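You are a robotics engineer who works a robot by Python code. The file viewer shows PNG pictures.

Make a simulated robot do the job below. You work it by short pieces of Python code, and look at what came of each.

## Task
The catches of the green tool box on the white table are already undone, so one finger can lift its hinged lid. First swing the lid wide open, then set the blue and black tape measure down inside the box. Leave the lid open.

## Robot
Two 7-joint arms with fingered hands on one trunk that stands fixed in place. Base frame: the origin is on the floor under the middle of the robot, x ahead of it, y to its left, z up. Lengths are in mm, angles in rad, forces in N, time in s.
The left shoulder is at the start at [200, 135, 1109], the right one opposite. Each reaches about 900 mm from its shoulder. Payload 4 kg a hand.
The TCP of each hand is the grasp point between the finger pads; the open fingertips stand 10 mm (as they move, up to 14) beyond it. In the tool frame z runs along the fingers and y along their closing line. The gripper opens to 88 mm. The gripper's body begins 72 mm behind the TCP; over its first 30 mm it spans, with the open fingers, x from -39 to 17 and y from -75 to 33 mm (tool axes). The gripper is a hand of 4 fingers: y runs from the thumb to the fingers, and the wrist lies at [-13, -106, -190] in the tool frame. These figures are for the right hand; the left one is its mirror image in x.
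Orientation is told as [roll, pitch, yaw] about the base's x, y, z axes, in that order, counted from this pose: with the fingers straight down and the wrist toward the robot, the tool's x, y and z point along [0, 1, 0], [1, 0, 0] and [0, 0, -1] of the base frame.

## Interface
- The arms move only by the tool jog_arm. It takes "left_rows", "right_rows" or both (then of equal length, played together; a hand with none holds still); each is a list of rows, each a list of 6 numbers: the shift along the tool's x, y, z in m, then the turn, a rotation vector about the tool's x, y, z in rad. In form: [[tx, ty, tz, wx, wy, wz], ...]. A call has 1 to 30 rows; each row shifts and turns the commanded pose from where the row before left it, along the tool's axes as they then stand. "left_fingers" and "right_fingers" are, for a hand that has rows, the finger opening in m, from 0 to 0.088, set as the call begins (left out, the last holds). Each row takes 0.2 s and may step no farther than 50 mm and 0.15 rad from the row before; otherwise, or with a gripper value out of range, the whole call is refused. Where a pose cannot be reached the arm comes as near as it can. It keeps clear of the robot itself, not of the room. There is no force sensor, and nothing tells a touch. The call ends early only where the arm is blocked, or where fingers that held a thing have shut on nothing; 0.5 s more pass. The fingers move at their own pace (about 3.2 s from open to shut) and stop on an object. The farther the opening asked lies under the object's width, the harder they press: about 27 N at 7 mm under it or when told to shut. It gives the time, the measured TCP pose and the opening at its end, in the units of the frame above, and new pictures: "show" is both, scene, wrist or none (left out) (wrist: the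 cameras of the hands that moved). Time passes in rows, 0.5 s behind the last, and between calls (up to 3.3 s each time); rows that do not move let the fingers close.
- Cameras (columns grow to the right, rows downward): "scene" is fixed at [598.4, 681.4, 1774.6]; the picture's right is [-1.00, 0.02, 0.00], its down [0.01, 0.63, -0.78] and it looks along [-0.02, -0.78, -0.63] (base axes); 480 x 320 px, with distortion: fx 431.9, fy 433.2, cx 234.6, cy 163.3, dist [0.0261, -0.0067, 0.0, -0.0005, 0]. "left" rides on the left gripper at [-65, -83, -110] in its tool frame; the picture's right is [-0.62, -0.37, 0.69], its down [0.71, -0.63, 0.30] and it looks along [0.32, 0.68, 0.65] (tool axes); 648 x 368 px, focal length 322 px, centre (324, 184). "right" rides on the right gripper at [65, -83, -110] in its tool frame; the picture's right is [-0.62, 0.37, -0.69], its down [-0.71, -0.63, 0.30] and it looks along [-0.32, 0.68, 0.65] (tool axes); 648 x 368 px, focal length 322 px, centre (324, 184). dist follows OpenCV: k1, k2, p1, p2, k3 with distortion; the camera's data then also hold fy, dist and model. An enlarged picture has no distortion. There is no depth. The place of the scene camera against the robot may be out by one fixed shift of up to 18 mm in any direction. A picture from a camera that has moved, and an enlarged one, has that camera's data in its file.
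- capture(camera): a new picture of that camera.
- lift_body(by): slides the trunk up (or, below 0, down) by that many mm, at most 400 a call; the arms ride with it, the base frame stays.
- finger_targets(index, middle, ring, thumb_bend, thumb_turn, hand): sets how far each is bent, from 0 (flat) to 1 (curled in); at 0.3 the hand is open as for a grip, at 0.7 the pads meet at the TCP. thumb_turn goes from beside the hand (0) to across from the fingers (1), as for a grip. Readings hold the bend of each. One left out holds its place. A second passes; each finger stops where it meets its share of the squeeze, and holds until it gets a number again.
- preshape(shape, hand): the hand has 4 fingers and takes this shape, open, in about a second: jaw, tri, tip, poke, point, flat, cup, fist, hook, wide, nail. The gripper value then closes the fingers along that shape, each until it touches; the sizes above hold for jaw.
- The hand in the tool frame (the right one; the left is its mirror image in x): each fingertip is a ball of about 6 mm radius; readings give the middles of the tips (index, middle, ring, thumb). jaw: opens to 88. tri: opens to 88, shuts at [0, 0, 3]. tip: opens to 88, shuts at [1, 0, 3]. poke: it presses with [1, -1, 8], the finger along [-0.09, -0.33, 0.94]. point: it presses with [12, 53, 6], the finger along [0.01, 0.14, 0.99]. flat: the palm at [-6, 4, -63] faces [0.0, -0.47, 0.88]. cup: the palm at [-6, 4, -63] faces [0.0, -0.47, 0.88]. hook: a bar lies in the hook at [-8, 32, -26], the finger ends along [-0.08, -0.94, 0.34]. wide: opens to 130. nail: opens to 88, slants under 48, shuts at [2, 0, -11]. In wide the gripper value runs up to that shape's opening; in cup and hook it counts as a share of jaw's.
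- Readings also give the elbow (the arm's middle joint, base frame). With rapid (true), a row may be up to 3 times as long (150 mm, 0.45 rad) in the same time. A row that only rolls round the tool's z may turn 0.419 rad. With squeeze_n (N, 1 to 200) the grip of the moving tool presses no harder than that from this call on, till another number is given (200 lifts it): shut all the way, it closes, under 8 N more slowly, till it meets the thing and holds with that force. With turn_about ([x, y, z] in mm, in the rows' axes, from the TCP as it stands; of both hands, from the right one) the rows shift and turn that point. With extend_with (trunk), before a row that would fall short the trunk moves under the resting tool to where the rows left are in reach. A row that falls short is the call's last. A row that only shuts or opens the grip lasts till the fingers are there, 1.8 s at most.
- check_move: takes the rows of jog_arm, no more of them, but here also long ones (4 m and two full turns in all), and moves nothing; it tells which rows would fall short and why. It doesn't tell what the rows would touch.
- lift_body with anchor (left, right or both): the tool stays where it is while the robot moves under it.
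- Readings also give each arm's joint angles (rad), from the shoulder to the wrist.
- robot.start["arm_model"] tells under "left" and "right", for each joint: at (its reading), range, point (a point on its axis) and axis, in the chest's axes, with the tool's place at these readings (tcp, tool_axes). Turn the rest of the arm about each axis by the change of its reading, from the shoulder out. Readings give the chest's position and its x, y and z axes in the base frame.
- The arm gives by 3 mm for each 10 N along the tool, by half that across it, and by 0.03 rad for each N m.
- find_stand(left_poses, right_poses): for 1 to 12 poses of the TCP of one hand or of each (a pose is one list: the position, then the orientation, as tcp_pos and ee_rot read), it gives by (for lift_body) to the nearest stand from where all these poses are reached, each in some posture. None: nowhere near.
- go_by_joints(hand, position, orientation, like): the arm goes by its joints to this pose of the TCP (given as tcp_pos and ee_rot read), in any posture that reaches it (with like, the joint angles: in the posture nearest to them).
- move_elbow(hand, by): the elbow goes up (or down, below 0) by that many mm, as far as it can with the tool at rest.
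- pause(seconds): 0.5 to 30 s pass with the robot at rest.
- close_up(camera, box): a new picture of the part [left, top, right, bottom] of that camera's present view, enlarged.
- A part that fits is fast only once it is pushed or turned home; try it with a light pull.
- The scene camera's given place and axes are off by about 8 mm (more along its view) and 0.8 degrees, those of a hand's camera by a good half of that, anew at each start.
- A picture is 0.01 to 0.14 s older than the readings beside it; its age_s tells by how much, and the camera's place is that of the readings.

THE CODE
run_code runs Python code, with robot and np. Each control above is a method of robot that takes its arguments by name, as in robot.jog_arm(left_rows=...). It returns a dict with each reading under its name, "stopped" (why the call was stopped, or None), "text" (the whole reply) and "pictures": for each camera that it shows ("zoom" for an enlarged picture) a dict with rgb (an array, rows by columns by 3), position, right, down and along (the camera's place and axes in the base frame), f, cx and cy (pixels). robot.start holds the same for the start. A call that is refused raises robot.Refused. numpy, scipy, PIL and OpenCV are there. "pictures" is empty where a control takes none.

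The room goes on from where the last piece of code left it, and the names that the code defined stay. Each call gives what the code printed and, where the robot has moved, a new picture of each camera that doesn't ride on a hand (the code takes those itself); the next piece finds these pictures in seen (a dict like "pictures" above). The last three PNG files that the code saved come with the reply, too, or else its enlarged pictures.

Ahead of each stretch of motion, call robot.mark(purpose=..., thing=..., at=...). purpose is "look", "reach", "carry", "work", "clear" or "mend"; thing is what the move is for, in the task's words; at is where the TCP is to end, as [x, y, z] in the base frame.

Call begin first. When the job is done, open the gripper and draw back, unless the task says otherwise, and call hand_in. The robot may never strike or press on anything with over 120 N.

Request:
begin()

```text
The code runs in /workdir/runs/start0.
clock: 0.0
left_tcp_pos: [606.7, 1.8, 1164.9]
left_ee_rot: [-0.001, 0.0, -0.001]
left_finger_gap: 87.3
left_shape: jaw
left_bend: [0.3, 0.3, 0.3, 0.3, 0.97]
left_fingertips: [[-4.7, 48.9, 2.0], [8.7, 50.3, 2.5], [22.9, 50.1, 0.2], [0.9, -49.9, 1.6]]
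left_joint angles: [-0.229, -0.038, 0.15, 2.091, -0.452, 0.522, 0.71]
left_elbow: [221.8, 125.4, 1472.8]
right_tcp_pos: [361.6, -348.6, 1245.1]
right_ee_rot: [-0.002, 0.002, 0.0]
right_finger_gap: 87.3
right_shape: jaw
right_bend: [0.3, 0.3, 0.3, 0.3, 0.97]
right_fingertips: [[5.0, 49.6, 2.0], [-9.0, 50.1, 3.3], [-23.2, 49.5, -0.3], [0.4, -50.4, 0.9]]
right_joint angles: [0.515, -0.44, -0.539, 2.114, 0.372, 1.098, -1.168]
right_elbow: [81.4, -90.4, 1450.9]
trunk travel left (down, up): [-564.0, 206.0]
chest position: [200.5, 0.3, 1109.5]
chest axes: [[1.0, 0.0, -0.0009], [0.0, 1.0, 0.0001], [0.0009, -0.0001, 1.0]]
at 0 s; pictures: scene
```

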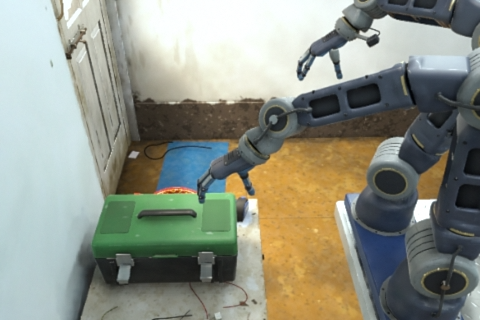

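```python
from PIL import Image
import json
print({k:(v if k not in('pictures','text') else None) for k,v in robot.start.items()})
def save(p,name):
    Image.fromarray(p['rgb']).save(name)
def info(p): return {k:(np.round(v,4).tolist() if hasattr(v,'__len__') and not isinstance(v,str) else v) for k,v in p.items() if k!='rgb'}
r=robot.close_up(camera='scene',box=[70,160,310,320]); z0=r['pictures']['zoom']; print(info(z0), z0['rgb'].shape); save(z0,'z0.png')
r=robot.capture(camera='left'); l0=r['pictures']['left']; print(info(l0)); save(l0,'l0.png')
r=robot.capture(camera='right'); r0=r['pictures']['right']; print(info(r0)); save(r0,'r0.png')
print(info(robot.start['pictures']['scene']))
```

```text
{'stopped': None, 'text': None, 'clock': 0.0, 'left_tcp_pos': [606.7, 1.8, 1164.9], 'left_ee_rot': [-0.001, 0.0, -0.001], 'left_finger_gap': 87.3, 'left_shape': 'jaw', 'left_bend': [0.3, 0.3, 0.3, 0.3, 0.97], 'left_fingertips': [[-4.7, 48.9, 2.0], [8.7, 50.3, 2.5], [22.9, 50.1, 0.2], [0.9, -49.9, 1.6]], 'left_joint angles': [-0.229, -0.038, 0.15, 2.091, -0.452, 0.522, 0.71], 'left_elbow': [221.8, 125.4, 1472.8], 'right_tcp_pos': [361.6, -348.6, 1245.1], 'right_ee_rot': [-0.002, 0.002, 0.0], 'right_finger_gap': 87.3, 'right_shape': 'jaw', 'right_bend': [0.3, 0.3, 0.3, 0.3, 0.97], 'right_fingertips': [[5.0, 49.6, 2.0], [-9.0, 50.1, 3.3], [-23.2, 49.5, -0.3], [0.4, -50.4, 0.9]], 'right_joint angles': [0.515, -0.44, -0.539, 2.114, 0.372, 1.098, -1.168], 'right_elbow': [81.4, -90.4, 1450.9], 'trunk travel left (down, up)': [-564.0, 206.0], 'chest position': [200.5, 0.3, 1109.5], 'chest axes': [[1.0, 0.0, -0.0009], [0.0, 1.0, 0.0001], [0.0009, -0.0001, 1.0]], 'pictures': None, 'arm_model': {'left': {'at': [-0.22881, -0.03752, 0.15027, 2.0909, -0.45239, 0.52238, 0.70983], 'range': [[-2.16421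, 2.16421], [-1.46608, 2.05949], [-2.56563, 2.56563], [0.03491, 2.56563], [-2.86234, 2.86234], [-2.00713, 2.00713], [-3.00197, 3.00197]], 'point': [[-0.9, 135.1, -149.6], [-1.0, 135.2, 0.4], [-5.1, 136.1, 108.5], [19.8, 124.6, 362.0], [120.0, 84.8, 347.4], [299.1, 14.1, 246.6], [341.3, 14.1, 190.7]], 'axis': [[-0.0009, 0.0001, 1.0], [0.2268, 0.9739, 0.0001], [0.0375, -0.0087, -0.9993], [0.3699, 0.929, 0.0058], [-0.8242, 0.3253, 0.4636], [0.5202, 0.7585, 0.3925], [-0.6025, 0.0001, 0.7981]], 'slides': [False, False, False, False, False, False, False], 'tcp': [405.2, 1.5, 56.9], 'tool_axes': [[0.0, 1.0, -0.0002], [1.0, 0.0, 0.0009], [0.0009, -0.0002, -1.0]]}, 'right': {'at': [0.5154, -0.44017, -0.53966, 2.1129, 0.37123, 1.09799, -1.16797], 'range': [[-2.16421, 2.16421], [-1.46608, 2.05949], [-2.56563, 2.56563], [0.03491, 2.56563], [-2.86234, 2.86234], [-2.00713, 2.00713], [-3.00197, 3.00197]], 'point': [[-0.9, -134.9, -149.5], [-1.0, -134.8, 0.5], [-41.2, -112.1, 98.3], [-119.3, -89.8, 339.9], [-66.5, -182.7, 360.0], [53.7, -360.7, 326.7], [95.8, -360.7, 270.8]], 'axis': [[0.0009, -0.0001, -1.0], [0.4929, 0.8701, 0.0003], [-0.3716, 0.2102, 0.9043], [0.8271, 0.5174, 0.2196], [0.553, -0.819, -0.153], [0.7342, 0.3922, 0.5541], [0.6025, -0.0002, -0.7981]], 'slides': [False, False, False, False, False, False, False], 'tcp': [159.7, -348.2, 137.0], 'tool_axes': [[0.0, 1.0, -0.0002], [1.0, 0.0, 0.0008], [0.0008, -0.0002, -1.0]]}}}
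{'position': [598.4, 681.4, 1774.6], 'right': [-0.9998, 0.0222, 0.0], 'down': [0.0139, 0.6255, -0.7801], 'along': [-0.0173, -0.7799, -0.6256], 'f': 866.5, 'cx': 328.7, 'cy': 7.1, 'age_s': 0.042} (320, 480, 3)
{'position': [523.7, -64.7, 1273.5], 'right': [-0.368, -0.6204, -0.6925], 'down': [-0.6318, 0.7133, -0.3032], 'along': [0.6821, 0.326, -0.6545], 'f': 322.4, 'cx': 324.0, 'cy': 184.0, 'age_s': 0.02}
{'position': [280.4, -282.3, 1354.7], 'right': [0.3698, -0.6194, 0.6926], 'down': [-0.6308, -0.7146, -0.3022], 'along': [0.6822, -0.3251, -0.655], 'f': 322.4, 'cx': 324.0, 'cy': 184.0, 'age_s': 0.038}
{'position': [598.4, 681.4, 1774.6], 'right': [-0.9998, 0.0222, 0.0], 'down': [0.0139, 0.6255, -0.7801], 'along': [-0.0173, -0.7799, -0.6256], 'f': 431.9, 'cx': 234.6, 'cy': 163.3, 'fy': 433.2, 'dist': [0.0261, -0.0067, 0.0, -0.0005, 0.0], 'model': 'radial', 'age_s': 0.042}
at 0 s; pictures: z0.png, l0.png, r0.png
```

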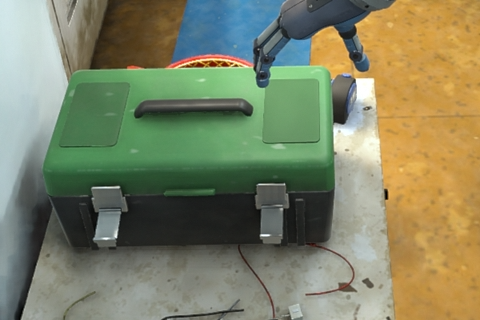

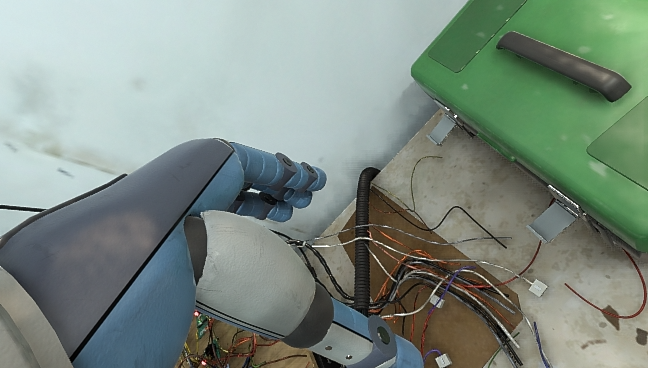

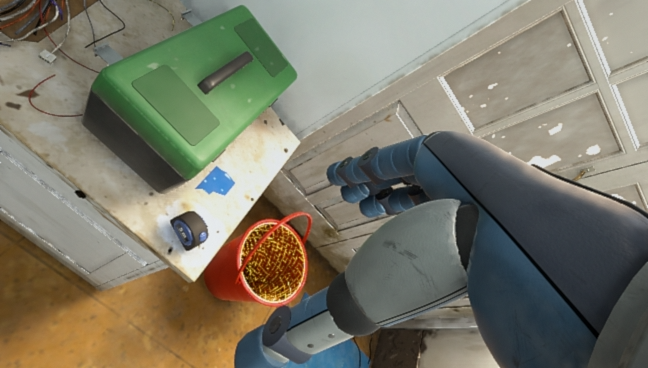

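```python
def zoom(cam,box,name):
    r=robot.close_up(camera=cam,box=box); p=r['pictures']['zoom']; save(p,name); print(name,info(p),p['rgb'].shape); return p
zr1=zoom('right',[60,0,330,200],'zr1.png')
zr2=zoom('right',[140,170,260,290],'zr2.png')
zl1=zoom('left',[390,0,648,260],'zl1.png')
```

```text
zr1.png {'position': [280.4, -282.3, 1354.7], 'right': [0.3698, -0.6194, 0.6926], 'down': [-0.6308, -0.7146, -0.3022], 'along': [0.6822, -0.3251, -0.655], 'f': 593.2, 'cx': 561.4, 'cy': 338.6, 'age_s': 0.038} (368, 648, 3)
zr2.png {'position': [280.4, -282.3, 1354.7], 'right': [0.3698, -0.6194, 0.6926], 'down': [-0.6308, -0.7146, -0.3022], 'along': [0.6822, -0.3251, -0.655], 'f': 988.7, 'cx': 704.3, 'cy': 42.9, 'age_s': 0.038} (368, 648, 3)
zl1.png {'position': [523.7, -64.7, 1273.5], 'right': [-0.368, -0.6204, -0.6925], 'down': [-0.6318, 0.7133, -0.3032], 'along': [0.6821, 0.326, -0.6545], 'f': 456.3, 'cx': 189.4, 'cy': 260.4, 'age_s': 0.02} (368, 648, 3)
at 0 s; pictures: zr1.png, zr2.png, zl1.png
```

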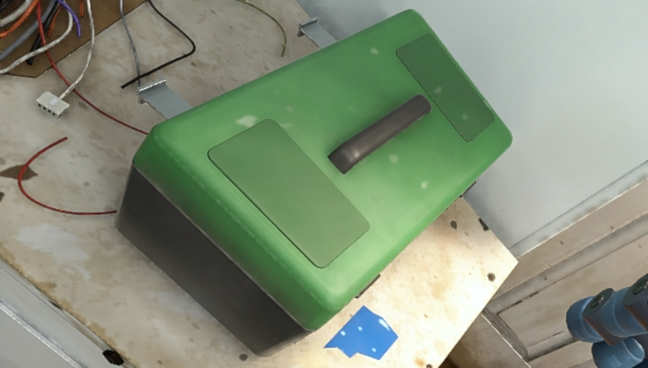

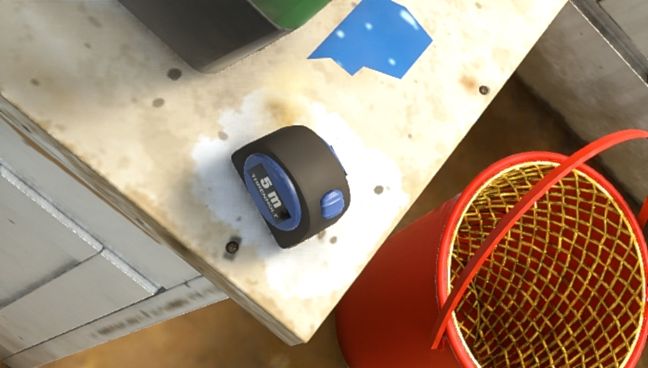

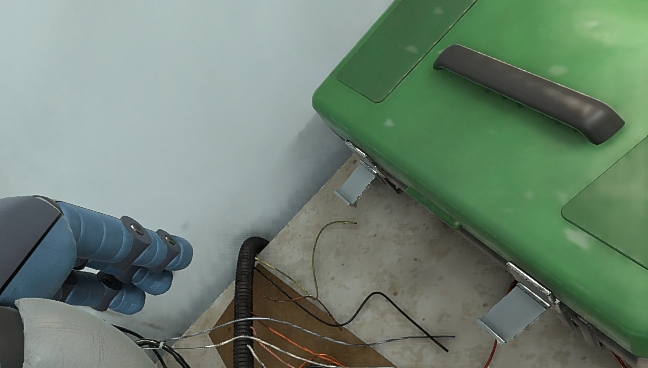

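```python
zs1=zoom('scene',[85,185,185,290],'zs1.png')
zs2=zoom('scene',[165,185,270,290],'zs2.png')
zs3=zoom('scene',[125,230,205,283],'zs3.png')
```

```text
zs1.png {'position': [598.4, 681.4, 1774.6], 'right': [-0.9998, 0.0222, 0.0], 'down': [0.0139, 0.6255, -0.7801], 'along': [-0.0173, -0.7799, -0.6256], 'f': 1324.0, 'cx': 544.2, 'cy': -66.3, 'age_s': 0.042} (320, 480, 3)
zs2.png {'position': [598.4, 681.4, 1774.6], 'right': [-0.9998, 0.0222, 0.0], 'down': [0.0139, 0.6255, -0.7801], 'along': [-0.0173, -0.7799, -0.6256], 'f': 1323.0, 'cx': 292.2, 'cy': -66.2, 'age_s': 0.042} (320, 480, 3)
zs3.png {'position': [598.4, 681.4, 1774.6], 'right': [-0.9998, 0.0222, 0.0], 'down': [0.0139, 0.6255, -0.7801], 'along': [-0.0173, -0.7799, -0.6256], 'f': 2598.5, 'cx': 657.4, 'cy': -398.0, 'age_s': 0.042} (320, 480, 3)
at 0 s; pictures: zs1.png, zs2.png, zs3.png
```

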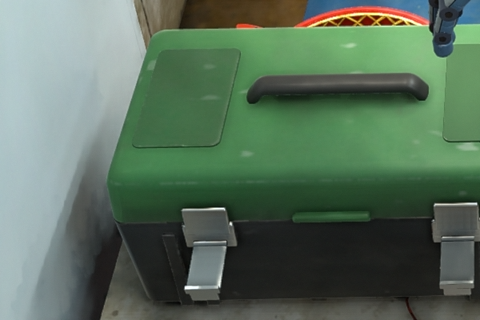

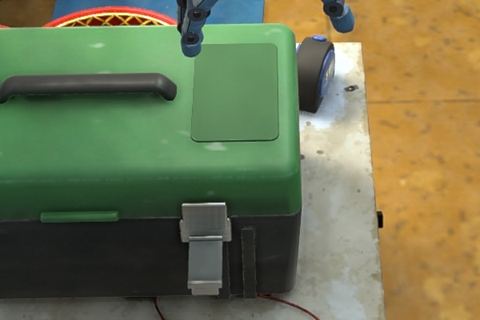

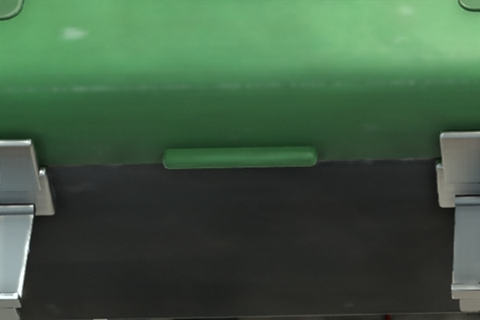

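```python
def ray(p,u,v):
    d=np.array(p['along'])+np.array(p['right'])*(u-p['cx'])/p['f']+np.array(p['down'])*(v-p['cy'])/p.get('fy',p['f'])
    return np.array(p['position'],float),d/np.linalg.norm(d)
def tri(*obs):
    A=np.zeros((3,3));b=np.zeros(3);R=[ray(*o) for o in obs]
    for o,d in R:
        M=np.eye(3)-np.outer(d,d);A+=M;b+=M@o
    x=np.linalg.solve(A,b)
    return np.round(x,1),[round(float(np.linalg.norm(np.cross(x-o,d))),1) for o,d in R]
def onz(p,u,v,z):
    o,d=ray(p,u,v);return np.round(o+d*(z-o[2])/d[2],1)
def proj(p,X):
    d=np.array(X,float)-np.array(p['position']);z=d@np.array(p['along'])
    return np.array([p['cx']+p['f']*(d@np.array(p['right']))/z,p['cy']+p.get('fy',p['f'])*(d@np.array(p['down']))/z])
print('near panel')
print(tri((zs2,190,141),(zr1,270,116),(zl1,558,213)), tri((zr1,270,116),(zl1,558,213)))
print(tri((zs2,279,140),(zr1,205,152)))
print(tri((zs2,277,43),(zr1,322,271)))
print('far panel')
print(tri((zs1,131,147),(zr1,431,31),(zl1,334,78)),tri((zr1,431,31),(zl1,334,78)))
print(tri((zs1,219,146),(zr1,394,50),(zl1,379,105)),tri((zr1,394,50),(zl1,379,105)))
print(tri((zs1,241,48),(zr1,468,144)))
print(tri((zs1,159,49),(zr1,498,118)))
print('table corner',tri((zs2,361,42),(zr2,306,342)))
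print('spot',tri((zs2,351,88),(zr2,232,246)))
print('tape button',tri((zs2,319,38),(zr2,333,203)))
print('lip -x end',tri((zs3,316,155),(zl1,458,227)))
zl2=zoom('left',[440,100,600,240],'zl2.png')
zr3=zoom('right',[160,200,220,260],'zr3.png')
zs4=zoom('scene',[215,185,275,235],'zs4.png')
```

```text
near panel
(array([ 676.4, -147.2,  874.2]), [4.9, 4.6, 1.8]) (array([ 674.6, -148.6,  881.2]), [1.7, 1.7])
(array([ 597.4, -146.3,  874.5]), [6.5, 6.5])
(array([ 596.9, -276. ,  873.7]), [6.3, 6.3])
far panel
(array([ 958.5, -146.9,  873.7]), [5.0, 5.0, 0.6]) (array([ 958.7, -148.3,  876.4]), [2.5, 2.5])
(array([ 878.8, -146.7,  873.4]), [5.0, 4.6, 1.3]) (array([ 876.5, -148.1,  878.5]), [2.0, 2.0])
(array([ 878.6, -275.5,  871.8]), [3.8, 3.8])
(array([ 958.8, -274.9,  873.3]), [4.2, 4.2])
table corner (array([ 496.1, -467.6,  691.1]), [6.3, 6.3])
spot (array([ 512.4, -390.5,  691.7]), [6.2, 6.2])
tape button (array([ 548.9, -408.4,  754.7]), [6.2, 6.2])
lip -x end (array([ 742.3, -102.9,  822.1]), [3.5, 3.5])
zl2.png {'position': [523.7, -64.7, 1273.5], 'right': [-0.368, -0.6204, -0.6925], 'down': [-0.6318, 0.7133, -0.3032], 'along': [0.6821, 0.326, -0.6545], 'f': 847.5, 'cx': -191.2, 'cy': 220.8, 'age_s': 0.02} (368, 648, 3)
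zr3.png {'position': [280.4, -282.3, 1354.7], 'right': [0.3698, -0.6194, 0.6926], 'down': [-0.6308, -0.7146, -0.3022], 'along': [0.6822, -0.3251, -0.655], 'f': 1977.4, 'cx': 1145.9, 'cy': -98.1, 'age_s': 0.038} (368, 648, 3)
zs4.png {'position': [598.4, 681.4, 1774.6], 'right': [-0.9998, 0.0222, 0.0], 'down': [0.0139, 0.6255, -0.7801], 'along': [-0.0173, -0.7799, -0.6256], 'f': 2776.3, 'cx': 173.2, 'cy': -139.4, 'age_s': 0.042} (320, 480, 3)
at 0 s; pictures: zl2.png, zr3.png, zs4.png
```

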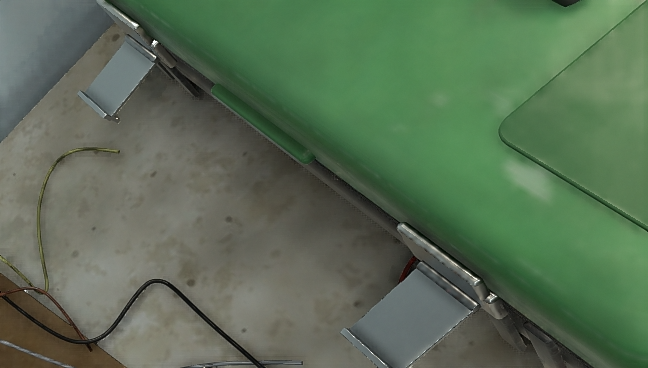

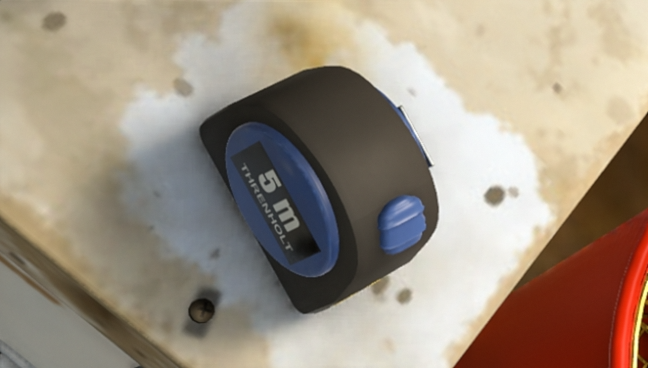

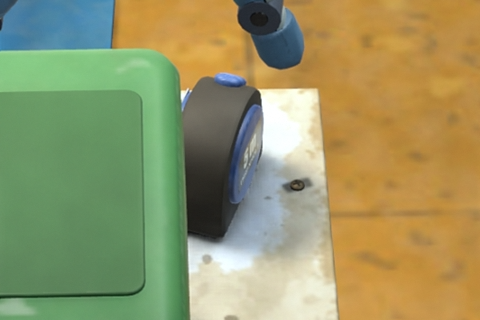

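```python
from scipy.spatial.transform import Rotation as Rot
from PIL import ImageDraw
R0=np.array([[0,1,0],[1,0,0],[0,0,-1]],float).T
def Rof(e): return Rot.from_euler('xyz',e).as_matrix()@R0
def eof(R): return Rot.from_matrix(R@R0.T).as_euler('xyz')
def tips(s,h): return np.array(s[h+'_tcp_pos'])+np.array(s[h+'_fingertips'])@Rof(s[h+'_ee_rot']).T
S=robot.start
def mark(p,pts,name,rad=None,sc=2,lines=()):
    im=Image.fromarray(p['rgb']).resize((p['rgb'].shape[1]*sc,p['rgb'].shape[0]*sc),Image.BICUBIC);d=ImageDraw.Draw(im)
    for X in pts:
        u,v=(proj(p,X)+0.5)*sc; r=3
        if rad: r=rad*p['f']/((np.array(X)-p['position'])@np.array(p['along']))*sc
        d.ellipse([u-r,v-r,u+r,v+r],outline=(255,0,0))
    for L in lines:
        d.line([tuple((proj(p,X)+0.5)*sc) for X in L],fill=(255,255,0))
    im.save(name)
zs5=zoom('scene',[185,155,265,210],'zs5.png'); mark(zs5,tips(S,'left'),'zs5.png',6)
zs6=zoom('scene',[280,35,360,90],'zs6.png'); mark(zs6,tips(S,'right'),'zs6.png',6)
mark(l0,tips(S,'left'),'a.png',6,1);mark(r0,tips(S,'right'),'b.png',6,1)
Image.fromarray(np.vstack([np.array(Image.open('a.png')),np.array(Image.open('b.png'))])).save('ab.png')
import os; os.remove('a.png');os.remove('b.png')
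```

```text
zs5.png {'position': [598.4, 681.4, 1774.6], 'right': [-0.9998, 0.0222, 0.0], 'down': [0.0139, 0.6255, -0.7801], 'along': [-0.0173, -0.7799, -0.6256], 'f': 2523.5, 'cx': 296.0, 'cy': 48.1, 'age_s': 0.042} (320, 480, 3)
zs6.png {'position': [598.4, 681.4, 1774.6], 'right': [-0.9998, 0.0222, 0.0], 'down': [0.0139, 0.6255, -0.7801], 'along': [-0.0173, -0.7799, -0.6256], 'f': 2527.3, 'cx': -258.7, 'cy': 746.5, 'age_s': 0.042} (320, 480, 3)
at 0 s; pictures: zs5.png, zs6.png, ab.png
```

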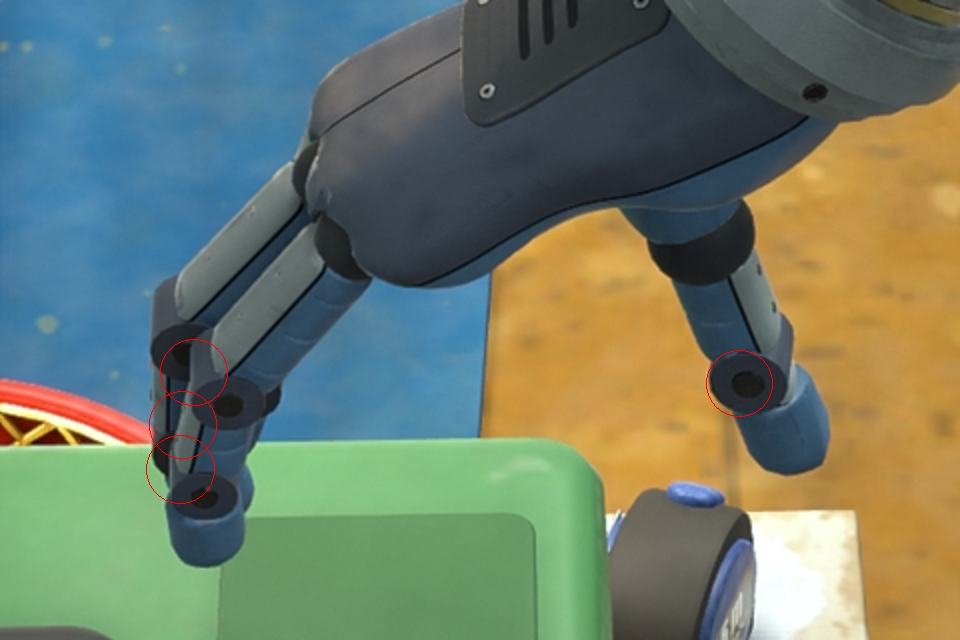

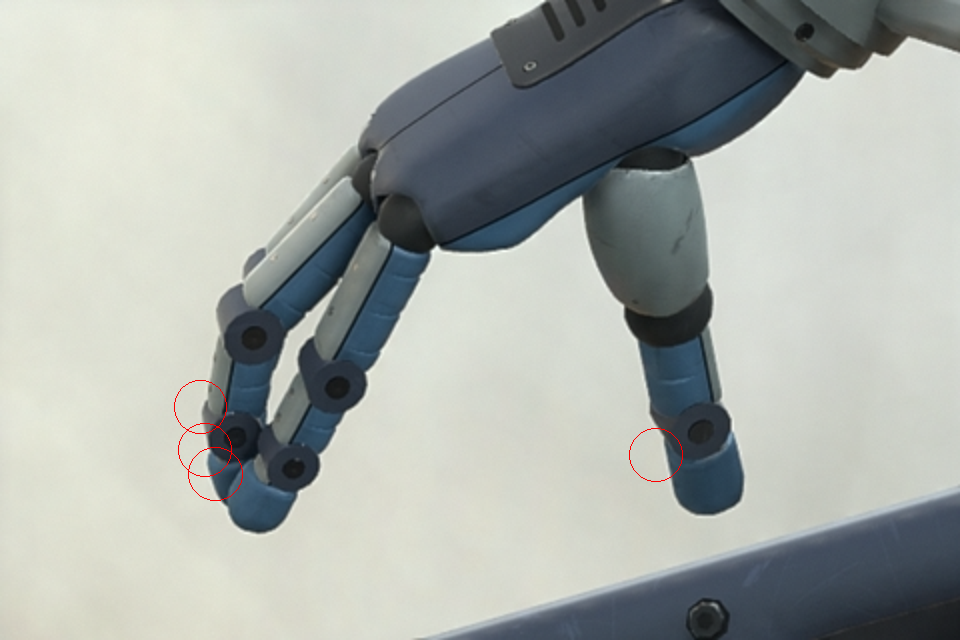

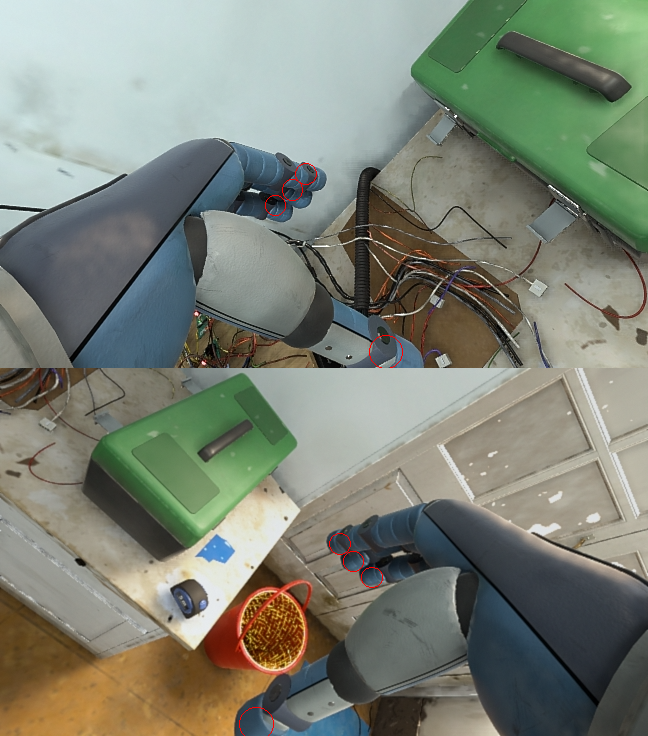

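```python
from scipy.optimize import least_squares
def corr(p,c):
    q=dict(p);Rm=Rot.from_rotvec(c[3:]).as_matrix()
    q['position']=np.array(p['position'])+c[:3]
    for k in('right','down','along'): q[k]=Rm@np.array(p[k])
    return q
TL=tips(S,'left');TR=tips(S,'right')
known=[(0,zs5,207/2-.5,532/2-.5,TL[2],3),(0,zs5,790/2-.5,438/2-.5,TL[3],3),(0,zs6,260/2-.5,503/2-.5,TR[0],3),(0,zs6,709/2-.5,486/2-.5,TR[3],3),
 (1,l0,315,179,TL[0],2),(1,l0,300,196,TL[1],2),(1,l0,281,211,TL[2],2),(2,r0,339,174,TR[0],2),(2,r0,353,192,TR[1],2),(2,r0,372,206,TR[2],2)]
free={
'n1':[(0,zs2,190,141),(2,zr1,270,116),(1,zl1,558,213)],
'n2':[(0,zs2,279,140),(2,zr1,205,152)],
'n3':[(0,zs2,277,43),(2,zr1,322,271)],
'f1':[(0,zs1,131,147),(2,zr1,431,31),(1,zl1,334,78)],
'f2':[(0,zs1,219,146),(2,zr1,394,50),(1,zl1,379,105)],
'f3':[(0,zs1,241,48),(2,zr1,468,144)],
'f4':[(0,zs1,159,49),(2,zr1,498,118)],
'tc':[(0,zs2,361,42),(2,zr2,306,342)],
'screw':[(0,zs4,297,185),(2,zr3,201,310)],
'wire':[(0,z0,306,294),(2,zr1,66,138),(1,l0,565,284)],
'gw':[(0,z0,95,292),(2,zr1,282,56),(1,zl2,119,151)],
'lip1':[(0,zs3,316,155),(1,zl2,313,162)],
'lip2':[(0,zs3,164,158),(1,zl2,211,90)],
'btn':[(0,zs4,230,78),(2,zr3,404,222)],
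}
names=list(free)
x0=np.concatenate([np.zeros(18)]+[tri(*[o[1:] for o in free[n]])[0] for n in names])
def res(x):
    C=x[:18].reshape(3,6);P=dict(zip(names,x[18:].reshape(-1,3)));r=[]
    for ci,p,u,v,X,s in known: r+=list((proj(corr(p,C[ci]),X)-[u,v])/s)
    for n in names:
        for ci,p,u,v in free[n]: r+=list((proj(corr(p,C[ci]),P[n])-[u,v])/max(1.2,p['f']/900))
    r+=list(C[0,:3]/10)+list(C[0,3:]/0.01)
    for i in(1,2): r+=list(C[i,:3]/3)+list(C[i,3:]/0.006)
    z=np.array([P[n][2] for n in names[:7]]);r+=list((z-z.mean())/0.7)
    z=np.array([P[n][2] for n in('tc','screw','wire','gw')]);r+=list((z-z.mean())/2)
    return np.array(r)
sol=least_squares(res,x0,x_scale='jac');C=sol.x[:18].reshape(3,6);P=dict(zip(names,sol.x[18:].reshape(-1,3)))
np.set_printoptions(suppress=True,precision=3)
print(C,sol.cost,len(sol.fun),np.abs(sol.fun).max())
for n in names: print(n,P[n].round(1))
```

```text
[[  4.327 -16.322  -3.467  -0.002  -0.001   0.003]
 [  3.437   0.604   4.571  -0.006  -0.001   0.001]
 [ -1.234  -0.83   -0.68    0.002  -0.006   0.   ]] 12.924375644446199 115 1.6322372723539416
n1 [ 678.6 -149.6  882.4]
n2 [ 600.7 -150.2  882.5]
n3 [ 600.2 -278.4  882.2]
f1 [ 958.3 -148.8  882.5]
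f2 [ 879.3 -148.7  882.4]
f3 [ 878.9 -276.6  882. ]
f4 [ 959.1 -276.4  882.3]
tc [ 500.9 -467.4  702.3]
screw [ 516.7 -391.7  702.3]
wire [622.6 -30.4 702.4]
gw [918.  -40.8 702.2]
lip1 [ 743.4 -106.1  833.8]
lip2 [ 812.6 -103.5  837.3]
btn [ 552.9 -409.4  765.1]
at 0 s; pictures: none, as the robot has not moved
```

```python
cs=lambda p:corr(p,C[0]); cl=lambda p:corr(p,C[1]); cr=lambda p:corr(p,C[2])
zr4=zoom('right',[140,120,260,200],'zr4.png')
zr5=zoom('right',[185,40,270,100],'zr5.png')
zr6=zoom('right',[60,35,160,135],'zr6.png')
```

```text
zr4.png {'position': [280.4, -282.3, 1354.7], 'right': [0.3698, -0.6194, 0.6926], 'down': [-0.6308, -0.7146, -0.3022], 'along': [0.6822, -0.3251, -0.655], 'f': 1483.1, 'cx': 894.4, 'cy': 294.4, 'age_s': 0.038} (368, 648, 3)
zr5.png {'position': [280.4, -282.3, 1354.7], 'right': [0.3698, -0.6194, 0.6926], 'down': [-0.6308, -0.7146, -0.3022], 'along': [0.6822, -0.3251, -0.655], 'f': 1977.4, 'cx': 915.9, 'cy': 883.2, 'age_s': 0.038} (368, 648, 3)
zr6.png {'position': [280.4, -282.3, 1354.7], 'right': [0.3698, -0.6194, 0.6926], 'down': [-0.6308, -0.7146, -0.3022], 'along': [0.6822, -0.3251, -0.655], 'f': 1186.5, 'cx': 1111.5, 'cy': 548.3, 'age_s': 0.038} (368, 648, 3)
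at 0 s; pictures: zr4.png, zr5.png, zr6.png
```

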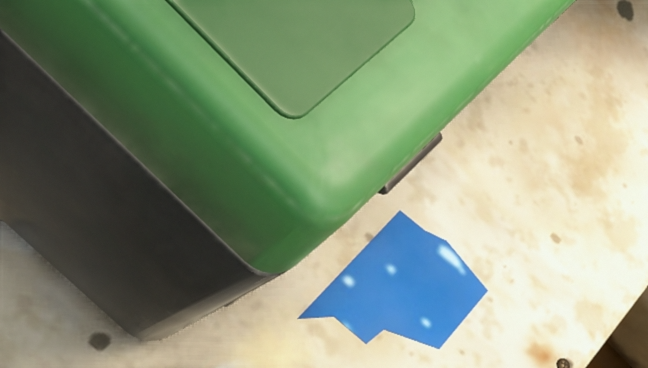

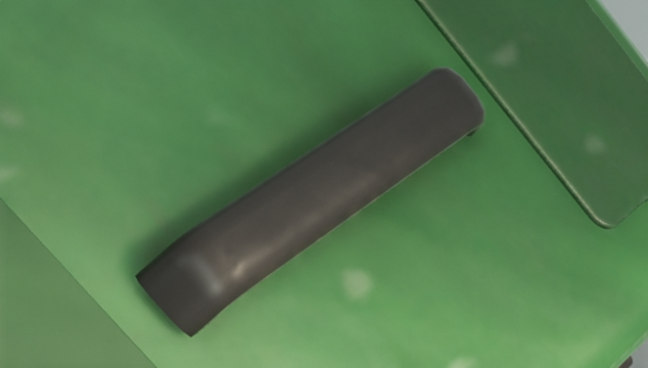

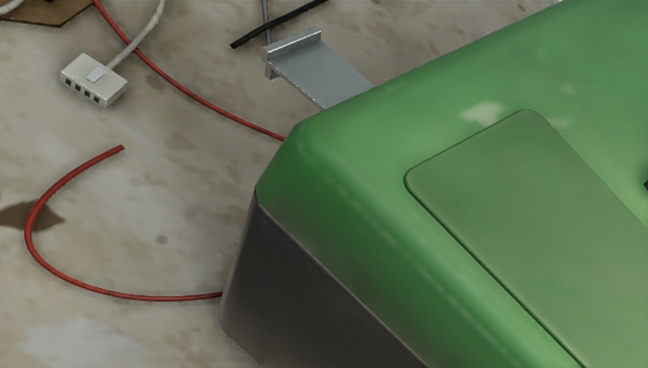

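```python
zl3=zoom('left',[485,15,645,115],'zl3.png')
zl4=zoom('left',[465,125,535,170],'zl4.png')
zr7=zoom('right',[230,50,320,150],'zr7.png')
```

```text
zl3.png {'position': [523.7, -64.7, 1273.5], 'right': [-0.368, -0.6204, -0.6925], 'down': [-0.6318, 0.7133, -0.3032], 'along': [0.6821, 0.326, -0.6545], 'f': 1186.5, 'cx': -544.3, 'cy': 621.9, 'age_s': 0.02} (368, 648, 3)
zl4.png {'position': [523.7, -64.7, 1273.5], 'right': [-0.368, -0.6204, -0.6925], 'down': [-0.6318, 0.7133, -0.3032], 'along': [0.6821, 0.326, -0.6545], 'f': 2636.6, 'cx': -1115.3, 'cy': 482.5, 'age_s': 0.02} (368, 648, 3)
zr7.png {'position': [280.4, -282.3, 1354.7], 'right': [0.3698, -0.6194, 0.6926], 'down': [-0.6308, -0.7146, -0.3022], 'along': [0.6822, -0.3251, -0.655], 'f': 1186.5, 'cx': 504.3, 'cy': 493.1, 'age_s': 0.038} (368, 648, 3)
at 0 s; pictures: zl3.png, zl4.png, zr7.png
```

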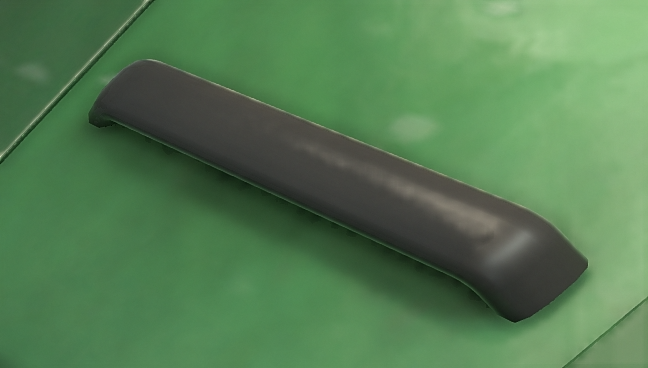

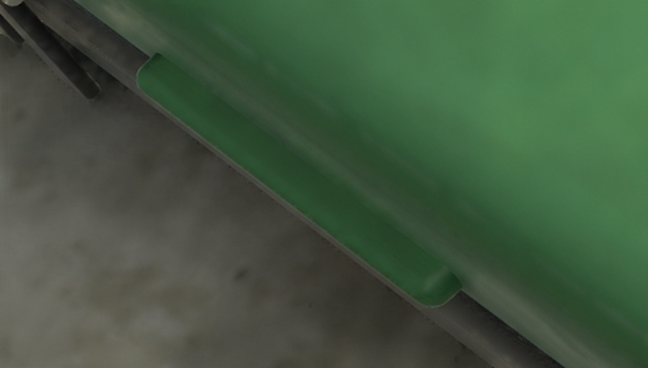

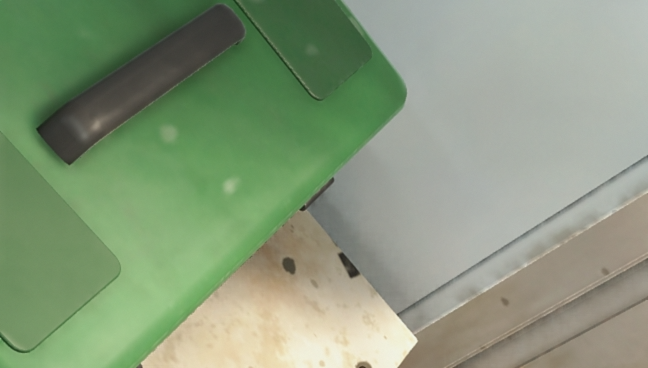

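```python
print('handle base',tri((cl(zl3),514,322),(cr(zr5),135,276)),tri((cl(zl3),589,263),(cr(zr5),190,337)))
print('seam near front corner',tri((cs(zs2),300,213),(cr(zr6),255,192)))
for z in(828,832,836):
    print(z)
    print(' seam side',onz(cr(zr6),262,208,z),onz(cr(zr6),424,367,z),onz(cr(zr4),250,268,z),onz(cr(zr4),282,273,z))
    print(' hinge',onz(cr(zr4),385,194,z),onz(cr(zr4),442,138,z),onz(cr(zr7),303,210,z),onz(cr(zr7),334,181,z))
    print(' lip L',[onz(cl(zl4),*uv,z) for uv in[(158,53),(133,80),(428,309),(463,287)]])
    print(' lip S',[onz(cs(zs3),*uv,z) for uv in[(165,169),(316,166),(165,150),(316,146),(100,165),(380,160)]])
print('bottom',onz(cs(zs2),290,293,701),onz(cs(zs1),160,301,701),onz(cs(zs1),300,298,701),onz(cr(zr4),140,341,701),onz(cr(zr6),222,325,701))
print('far table corner',onz(cr(zr7),417,340,701),onz(cl(zl1),300,212,701))
print('catch tip',tri((cs(zs2),220,287),(cr(zr6),264,52),(cl(zl2),385,372)),tri((cs(zs2),188,287),(cr(zr6),320,28),(cl(zl2),342,332)))
print('catch far tip',tri((cs(zs1),185,289),(cl(zl2),79,94)),tri((cs(zs1),219,289),(cl(zl2),107,118)))
print('catch top',tri((cs(zs2),182,204),(cl(zl2),400,225)))
print('tape base',onz(cr(zr3),199,128,701),onz(cr(zr3),303,314,701),onz(cs(zs4),222,238,701),onz(cs(zs4),188,234,701))
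print('label ctr',tri((cr(zr3),272,203),(cs(zs4),251,153)))
print('clip',tri((cr(zr3),401,106),(cs(zs4),183,108)),tri((cr(zr3),433,165),(cs(zs4),190,90)))
```

```text
handle base (array([ 699.2, -202.6,  879. ]), [0.1, 0.1]) (array([ 698.3, -224.2,  879.2]), [0.3, 0.3])
seam near front corner (array([ 582.4, -113.7,  825.8]), [1.1, 1.1])
828
 seam side [ 579.1 -121.4  828. ] [ 577.2 -207.1  828. ] [ 578.  -305.9  828. ] [ 585.7 -315.1  828. ]
 hinge [ 644.2 -320.6  828. ] [ 684.9 -320.3  828. ] [ 864.2 -319.2  828. ] [ 906.2 -319.6  828. ]
 lip L [array([ 818.7, -109.6,  828. ]), array([ 818.3, -103.4,  828. ]), array([ 747.6, -103. ,  828. ]), array([ 746.4, -108.9,  828. ])]
 lip S [array([ 813.7, -105.1,  828. ]), array([ 744.9, -105.4,  828. ]), array([ 815.1, -116.2,  828. ]), array([ 745.8, -117.1,  828. ]), array([ 843.8, -108. ,  828. ]), array([ 715.8, -108.3,  828. ])]
832
 seam side [ 576.9 -122.7  832. ] [ 574.9 -207.7  832. ] [ 575.8 -305.7  832. ] [ 583.4 -314.9  832. ]
 hinge [ 641.4 -320.3  832. ] [ 681.8 -320.1  832. ] [ 859.8 -318.9  832. ] [ 901.4 -319.3  832. ]
 lip L [array([ 816.1, -109.2,  832. ]), array([ 815.7, -103.1,  832. ]), array([ 745.7, -102.7,  832. ]), array([ 744.5, -108.5,  832. ])]
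 lip S [array([ 812.8, -101.9,  832. ]), array([ 744.3, -102.2,  832. ]), array([ 814.2, -112.8,  832. ]), array([ 745.2, -113.8,  832. ]), array([ 842.8, -104.8,  832. ]), array([ 715.4, -105. ,  832. ])]
836
 seam side [ 574.6 -123.9  836. ] [ 572.6 -208.3  836. ] [ 573.5 -305.5  836. ] [ 581.1 -314.6  836. ]
 hinge [ 638.6 -320.   836. ] [ 678.7 -319.8  836. ] [ 855.3 -318.6  836. ] [ 896.6 -319.   836. ]
 lip L [array([ 813.5, -108.8,  836. ]), array([ 813.1, -102.7,  836. ]), array([ 743.7, -102.3,  836. ]), array([ 742.5, -108.1,  836. ])]
 lip S [array([811.9, -98.6, 836. ]), array([743.7, -98.9, 836. ]), array([ 813.3, -109.5,  836. ]), array([ 744.6, -110.4,  836. ]), array([ 841.7, -101.5,  836. ]), array([ 714.9, -101.7,  836. ])]
bottom [ 590.7 -117.8  701. ] [ 958.2 -116.3  701. ] [ 824. -117.  701.] [ 588.4 -302.5  701. ] [ 590.  -121.1  701. ]
far table corner [1008.3 -465.9  701. ] [1009.3    5.8  701. ]
catch tip (array([655.1, -54.3, 798.5]), [1.6, 0.7, 2.1]) (array([682.9, -54.4, 800.5]), [1.6, 1.7, 0.1])
catch far tip (array([905.1, -54.3, 802.7]), [0.1, 0.1]) (array([875.8, -54.9, 801.2]), [0.2, 0.2])
catch top (array([ 686.5, -105.4,  849.8]), [0.1, 0.1])
tape base [ 560.5 -352.2  701. ] [ 536.9 -417.2  701. ] [ 558.2 -354.7  701. ] [ 576.1 -358.   701. ]
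label ctr (array([ 542.2, -380. ,  738.1]), [0.3, 0.3])
clip (array([ 578.5, -384.2,  768.2]), [0.4, 0.4]) (array([ 574.5, -405.2,  761.3]), [0.6, 0.6])
at 0 s; pictures: none, as the robot has not moved
```

```python
from scipy.spatial.transform import Slerp
from scipy.interpolate import CubicSpline
def tape_lines(c,yaw,W=36,L=70,H=72,z0=701):
    n=np.array([np.cos(yaw),np.sin(yaw),0]);a=np.array([-n[1],n[0],0]);out=[]
    prof=[(L/2,0)]+[(L/2*np.cos(t),H-L/2+L/2*np.sin(t)) for t in np.linspace(0,np.pi,15)]+[(-L/2,0),(L/2,0)]
    for s in(-1,1): out.append([np.array([c[0],c[1],z0+h])+a*u+n*s*W/2 for u,h in prof])
    return out
TLn=tape_lines((562,-389),np.radians(-19))
mark(cr(zr3),[],'t1.png',lines=TLn,sc=1);mark(cs(zs4),[],'t2.png',lines=TLn,sc=1)
cmd={h:(np.array(S[h+'_tcp_pos']),Rof(S[h+'_ee_rot'])) for h in('left','right')}
def rows_of(start,poses):
    p,R=start;rows=[]
    for q,Q in poses:
        rows.append([float(v) for v in np.r_[R.T@(np.array(q)-p)/1000,Rot.from_matrix(R.T@Q).as_rotvec()]]);p,R=np.array(q,float),Q
    return rows
def bez(pts,t):
    pts=[np.array(p,float) for p in pts]
    while len(pts)>1: pts=[a*(1-t)+b*t for a,b in zip(pts[:-1],pts[1:])]
    return pts[0]
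def ease(n,k=0.25):
    t=(np.arange(n)+.5)/n;v=np.minimum(1,np.minimum(t,1-t)/k);return np.cumsum(v)/v.sum()
def path(start,ctrl,Q,n,rot_end=1.0):
    p,R=start;sl=Slerp([0,1],Rot.from_matrix([R,Q]))
    tt=np.linspace(0,1,200);B=np.array([bez([p]+list(ctrl),t) for t in tt]);s=np.r_[0,np.cumsum(np.linalg.norm(np.diff(B,axis=0),axis=1))];s/=s[-1]
    return [(bez([p]+list(ctrl),np.interp(e,s,tt)),sl(min(1,e/rot_end)).as_matrix()) for e in ease(n)]
def stat(rows):
    r=np.array(rows);return len(r),np.linalg.norm(r[:,:3],axis=1).max().round(4),np.linalg.norm(r[:,3:],axis=1).max().round(3)
Rg=Rof([0,0,np.radians(-19)])
pr=path(cmd['right'],[(555,-386,1080),(563,-386,835)],Rg,14)
allp=pr+[((563,-386,742),Rg),((555,-384,800),Rg),((490,-350,900),Rg),((560,-215,910),Rof([0,0,0])),((740,-213,900),Rof([0,0,0])),((740,-213,748),Rof([0,0,0]))]
print(stat(rows_of(cmd['right'],pr)));print(robot.check_move(right_rows=rows_of(cmd['right'],allp))['text'])
tipL=np.array([-12,52.2,0.])
HY,HZ=-317,826
def Lpose(tip,alpha,yaw=0):
    Q=Rof([np.radians(alpha-90),0,yaw]);return (np.array(tip,float)-Q@tipL,Q)
lp=[Lpose((785,-70,815),25),Lpose((785,-106,812),25)]+[Lpose((785,HY+195*np.cos(np.radians(t)),HZ+195*np.sin(np.radians(t))),25+t*0.45) for t in range(10,121,10)]
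print(robot.check_move(left_rows=rows_of(cmd['left'],lp))['text'])
```

```text
(14, np.float64(0.0448), np.float64(0.031))
right hand would fall short: row 18 (row 18: joint 4 at its end (1 is at the shoulder); short by 154.0 mm and 0.332 rad; another posture of the arm reaches the last pose; with extend_with the robot looks for a place from which the rows are in reach)
right fingertips at the last pose, as now bent (base frame): [[789.0, -207.0, 748.0], [790.0, -221.0, 747.0], [790.0, -235.0, 750.0], [690.0, -212.0, 749.0]]
every row is in reach
left fingertips at the last pose, as now bent (base frame): [[782.0, -408.0, 992.0], [783.0, -394.0, 988.0], [783.0, -380.0, 988.0], [683.0, -403.0, 992.0]]
at 0 s; pictures: scene, t1.png, t2.png
```

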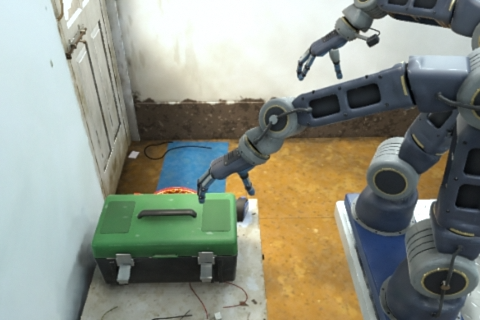

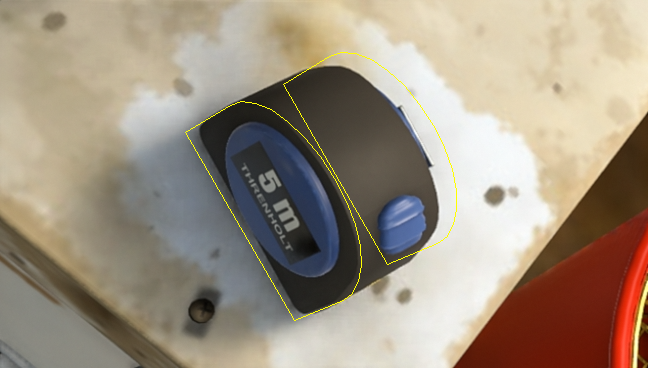

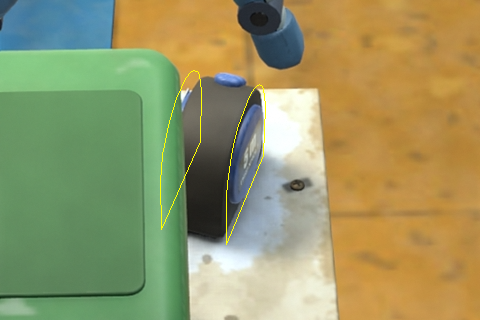

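```python
Y=lambda d,p=0:Rof([0,np.radians(p),np.radians(d)])
allp=pr+[((562,-385,742),Rg),((552,-383,790),Rg),((510,-350,880),Y(10)),((520,-280,885),Y(25)),((560,-235,890),Y(22)),((640,-210,890),Y(10)),((740,-205,880),Y(0)),((740,-205,748),Y(0))]
print(robot.check_move(right_rows=rows_of(cmd['right'],allp))['text'])
for p,Q in allp[13:]: print(np.round(p),np.linalg.norm(np.array(p)+Q@[-13,-106,-190]-[200,-135,1109]).round())
```

```text
every row is in reach
right fingertips at the last pose, as now bent (base frame): [[789.0, -199.0, 748.0], [790.0, -213.0, 747.0], [790.0, -227.0, 750.0], [690.0, -204.0, 749.0]]
[ 563. -386.  835.] 355.0
[ 562 -385  742] 387.0
[ 552 -383  790] 359.0
[ 510 -350  880] 325.0
[ 520 -280  885] 307.0
[ 560 -235  890] 308.0
[ 640 -210  890] 355.0
[ 740 -205  880] 444.0
[ 740 -205  748] 474.0
at 0 s; pictures: scene
```

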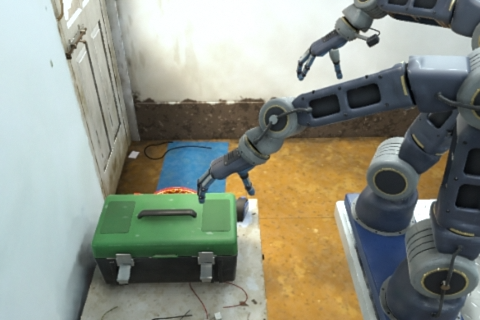

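```python
def go(h,poses,fingers=None,show='wrist',**kw):
    global last
    rows=rows_of(cmd[h],poses);a={h+'_rows':rows}
    if fingers is not None:a[h+'_fingers']=fingers
    if show: a['show']=show
    r=robot.jog_arm(**a,**kw);last=r
    if r['stopped'] is None: cmd[h]=(np.array(poses[-1][0],float),poses[-1][1])
    else: cmd[h]=(np.array(r[h+'_tcp_pos']),Rof(r[h+'_ee_rot']))
    print(stat(rows),'stopped:',r['stopped'],'cmd',np.round(poses[-1][0],1),eof(poses[-1][1]))
    print({k:r[k] for k in r if k.startswith(h) or k in('clock','chest position')})
    return r
robot.mark(purpose='reach',thing='blue and black tape measure',at=[562,-385,742])
r=go('right',pr,fingers=0.072)
r1=r['pictures']['right'];print(r['text'])
def corr_hand(p,Cc,Rstart,Rnow):
    M=Rnow@Rstart.T;return corr(p,np.r_[M@Cc[:3],M@Cc[3:]])
crn=lambda p,s:corr_hand(p,C[2],Rof(S['right_ee_rot']),Rof(s['right_ee_rot']))
cln=lambda p,s:corr_hand(p,C[1],Rof(S['left_ee_rot']),Rof(s['left_ee_rot']))
s1=r
mark(crn(r1,r),tips(r,'right'),'r1.png',6,2,lines=tape_lines((561,-388),np.radians(-19),W=34,H=70))
```

```text
(14, np.float64(0.0448), np.float64(0.031)) stopped: None cmd [ 563. -386.  835.] [ 0.     0.    -0.332]
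{'clock': 3.8, 'right_tcp_pos': [563.3, -386.2, 836.6], 'right_ee_rot': [0.003, 0.002, -0.332], 'right_finger_gap': 72.2, 'right_shape': 'jaw', 'right_bend': [0.37, 0.38, 0.37, 0.37, 0.98], 'right_fingertips': [[4.7, 41.9, 3.2], [-9.3, 40.9, 3.4], [-24.1, 42.1, 0.4], [0.3, -42.8, 3.3]], 'right_joint angles': [0.297, 0.852, -0.494, 2.274, 2.416, 0.761, -2.581], 'right_elbow': [473.2, -236.3, 1322.0], "right joints allow a turn about the tool's z of": [0.524, -3.84], 'chest position': [201.0, 0.2, 1109.2]}
clock: 3.8
left_tcp_pos: [606.9, 1.5, 1165.0]
left_ee_rot: [-0.001, 0.0, -0.001]
left_finger_gap: 87.3
left_shape: jaw
left_bend: [0.3, 0.3, 0.3, 0.3, 0.97]
left_fingertips: [[-4.7, 48.9, 2.0], [8.7, 50.3, 2.5], [22.9, 50.1, 0.2], [0.9, -49.9, 1.6]]
left_joint angles: [-0.229, -0.038, 0.15, 2.089, -0.45, 0.525, 0.709]
left_elbow: [221.8, 125.4, 1472.8]
right_tcp_pos: [563.3, -386.2, 836.6]
right_ee_rot: [0.003, 0.002, -0.332]
right_finger_gap: 72.2
right_shape: jaw
right_bend: [0.37, 0.38, 0.37, 0.37, 0.98]
right_fingertips: [[4.7, 41.9, 3.2], [-9.3, 40.9, 3.4], [-24.1, 42.1, 0.4], [0.3, -42.8, 3.3]]
right_joint angles: [0.297, 0.852, -0.494, 2.274, 2.416, 0.761, -2.581]
right_elbow: [473.2, -236.3, 1322.0]
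right joints allow a turn about the tool's z of: [0.524, -3.84]
trunk travel left (down, up): [-564.0, 206.0]
chest position: [201.0, 0.2, 1109.2]
chest axes: [[1.0, 0.0, -0.0013], [0.0, 1.0, 0.0003], [0.0013, -0.0003, 1.0]]
at 4 s; pictures: scene, r1.png
```

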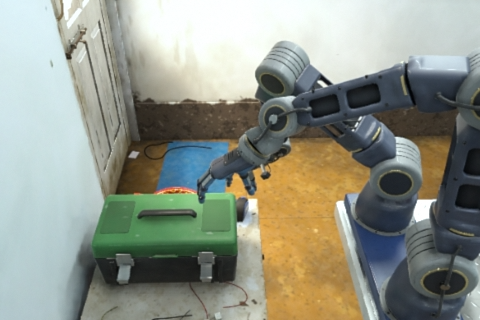

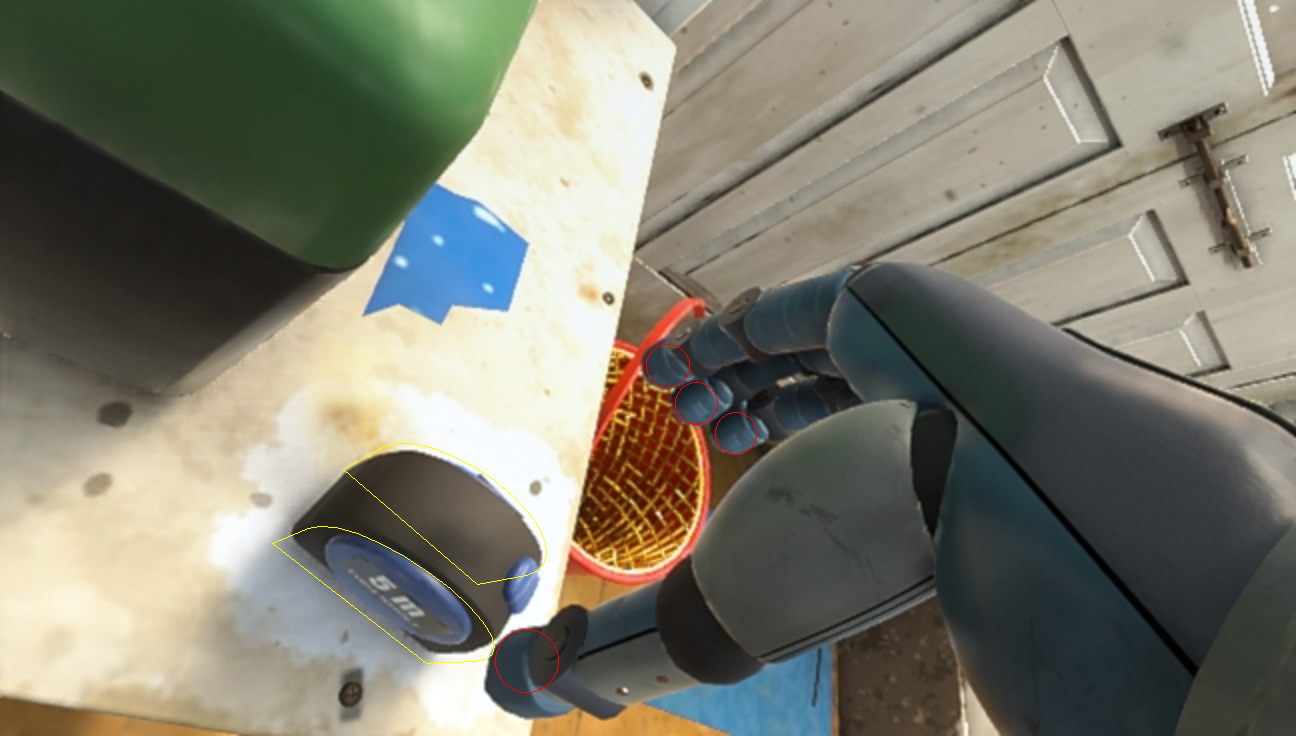

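```python
q1=crn(r1,s1)
print('screw',tri((q1,350/2-.5,693/2-.5),(cr(zr3),201,310),(cs(zs4),297,185)))
print('label',tri((q1,399/2-.5,599/2-.5),(cr(zr3),279,200),(cs(zs4),251,150)))
print('btn',tri((q1,521/2-.5,585/2-.5),(cr(zr3),404,222),(cs(zs4),230,78)))
print('corner',tri((q1,292/2-.5,532/2-.5),(cr(zr3),199,128),(cs(zs4),222,238)))
print('seam back corner',tri((q1,350/2-.5,267/2-.5),(cr(zr4),282,273)), tri((q1,315/2-.5,266/2-.5),(cr(zr4),256,271)))
print('blue patch',tri((q1,363/2-.5,316/2-.5),(cr(zr4),298,319)),tri((q1,528/2-.5,244/2-.5),(cr(zr4),488,290)))
for x in(578,580,582):
    for uv in[(0,90),(200,200),(290,253)]:
        o,d=ray(q1,uv[0]/2-.5,uv[1]/2-.5);print(x,(o+d*(x-o[0])/d[0]).round(1),end=' ')
    print()
print(robot.check_move(right_rows=rows_of(cmd['right'],[((562,-387,741),Rg),((558,-386,790),Rg),((500,-385,885),Y(-5))]))['text'])
```

```text
screw (array([ 517.5, -391.7,  702.1]), [1.5, 0.6, 0.9])
label (array([ 543.2, -380.7,  740.6]), [1.1, 0.3, 0.9])
btn (array([ 553.3, -408.8,  765.1]), [1.1, 0.6, 0.6])
corner (array([ 559.4, -352. ,  704.5]), [1.6, 0.4, 1.2])
seam back corner (array([ 600. , -316.8,  803.1]), [0.3, 0.3]) (array([ 573. , -307.6,  838.4]), [0.1, 0.1])
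blue patch (array([ 646.2, -342.4,  705.6]), [0.6, 0.6]) (array([ 736.9, -400.8,  699.4]), [0.1, 0.1])
578 [ 578.  -260.5  830. ] 578 [ 578.  -288.1  830.8] 578 [ 578.  -303.6  830.2] 
580 [ 580.  -259.5  826.8] 580 [ 580.  -287.8  827.6] 580 [ 580.  -303.7  827. ] 
582 [ 582.  -258.4  823.6] 582 [ 582.  -287.5  824.4] 582 [ 582.  -303.9  823.8] 
every row is in reach
right fingertips at the last pose, as now bent (base frame): [[542.0, -383.0, 883.0], [541.0, -397.0, 883.0], [540.0, -411.0, 886.0], [457.0, -380.0, 883.0]]
at 4 s; pictures: scene
```

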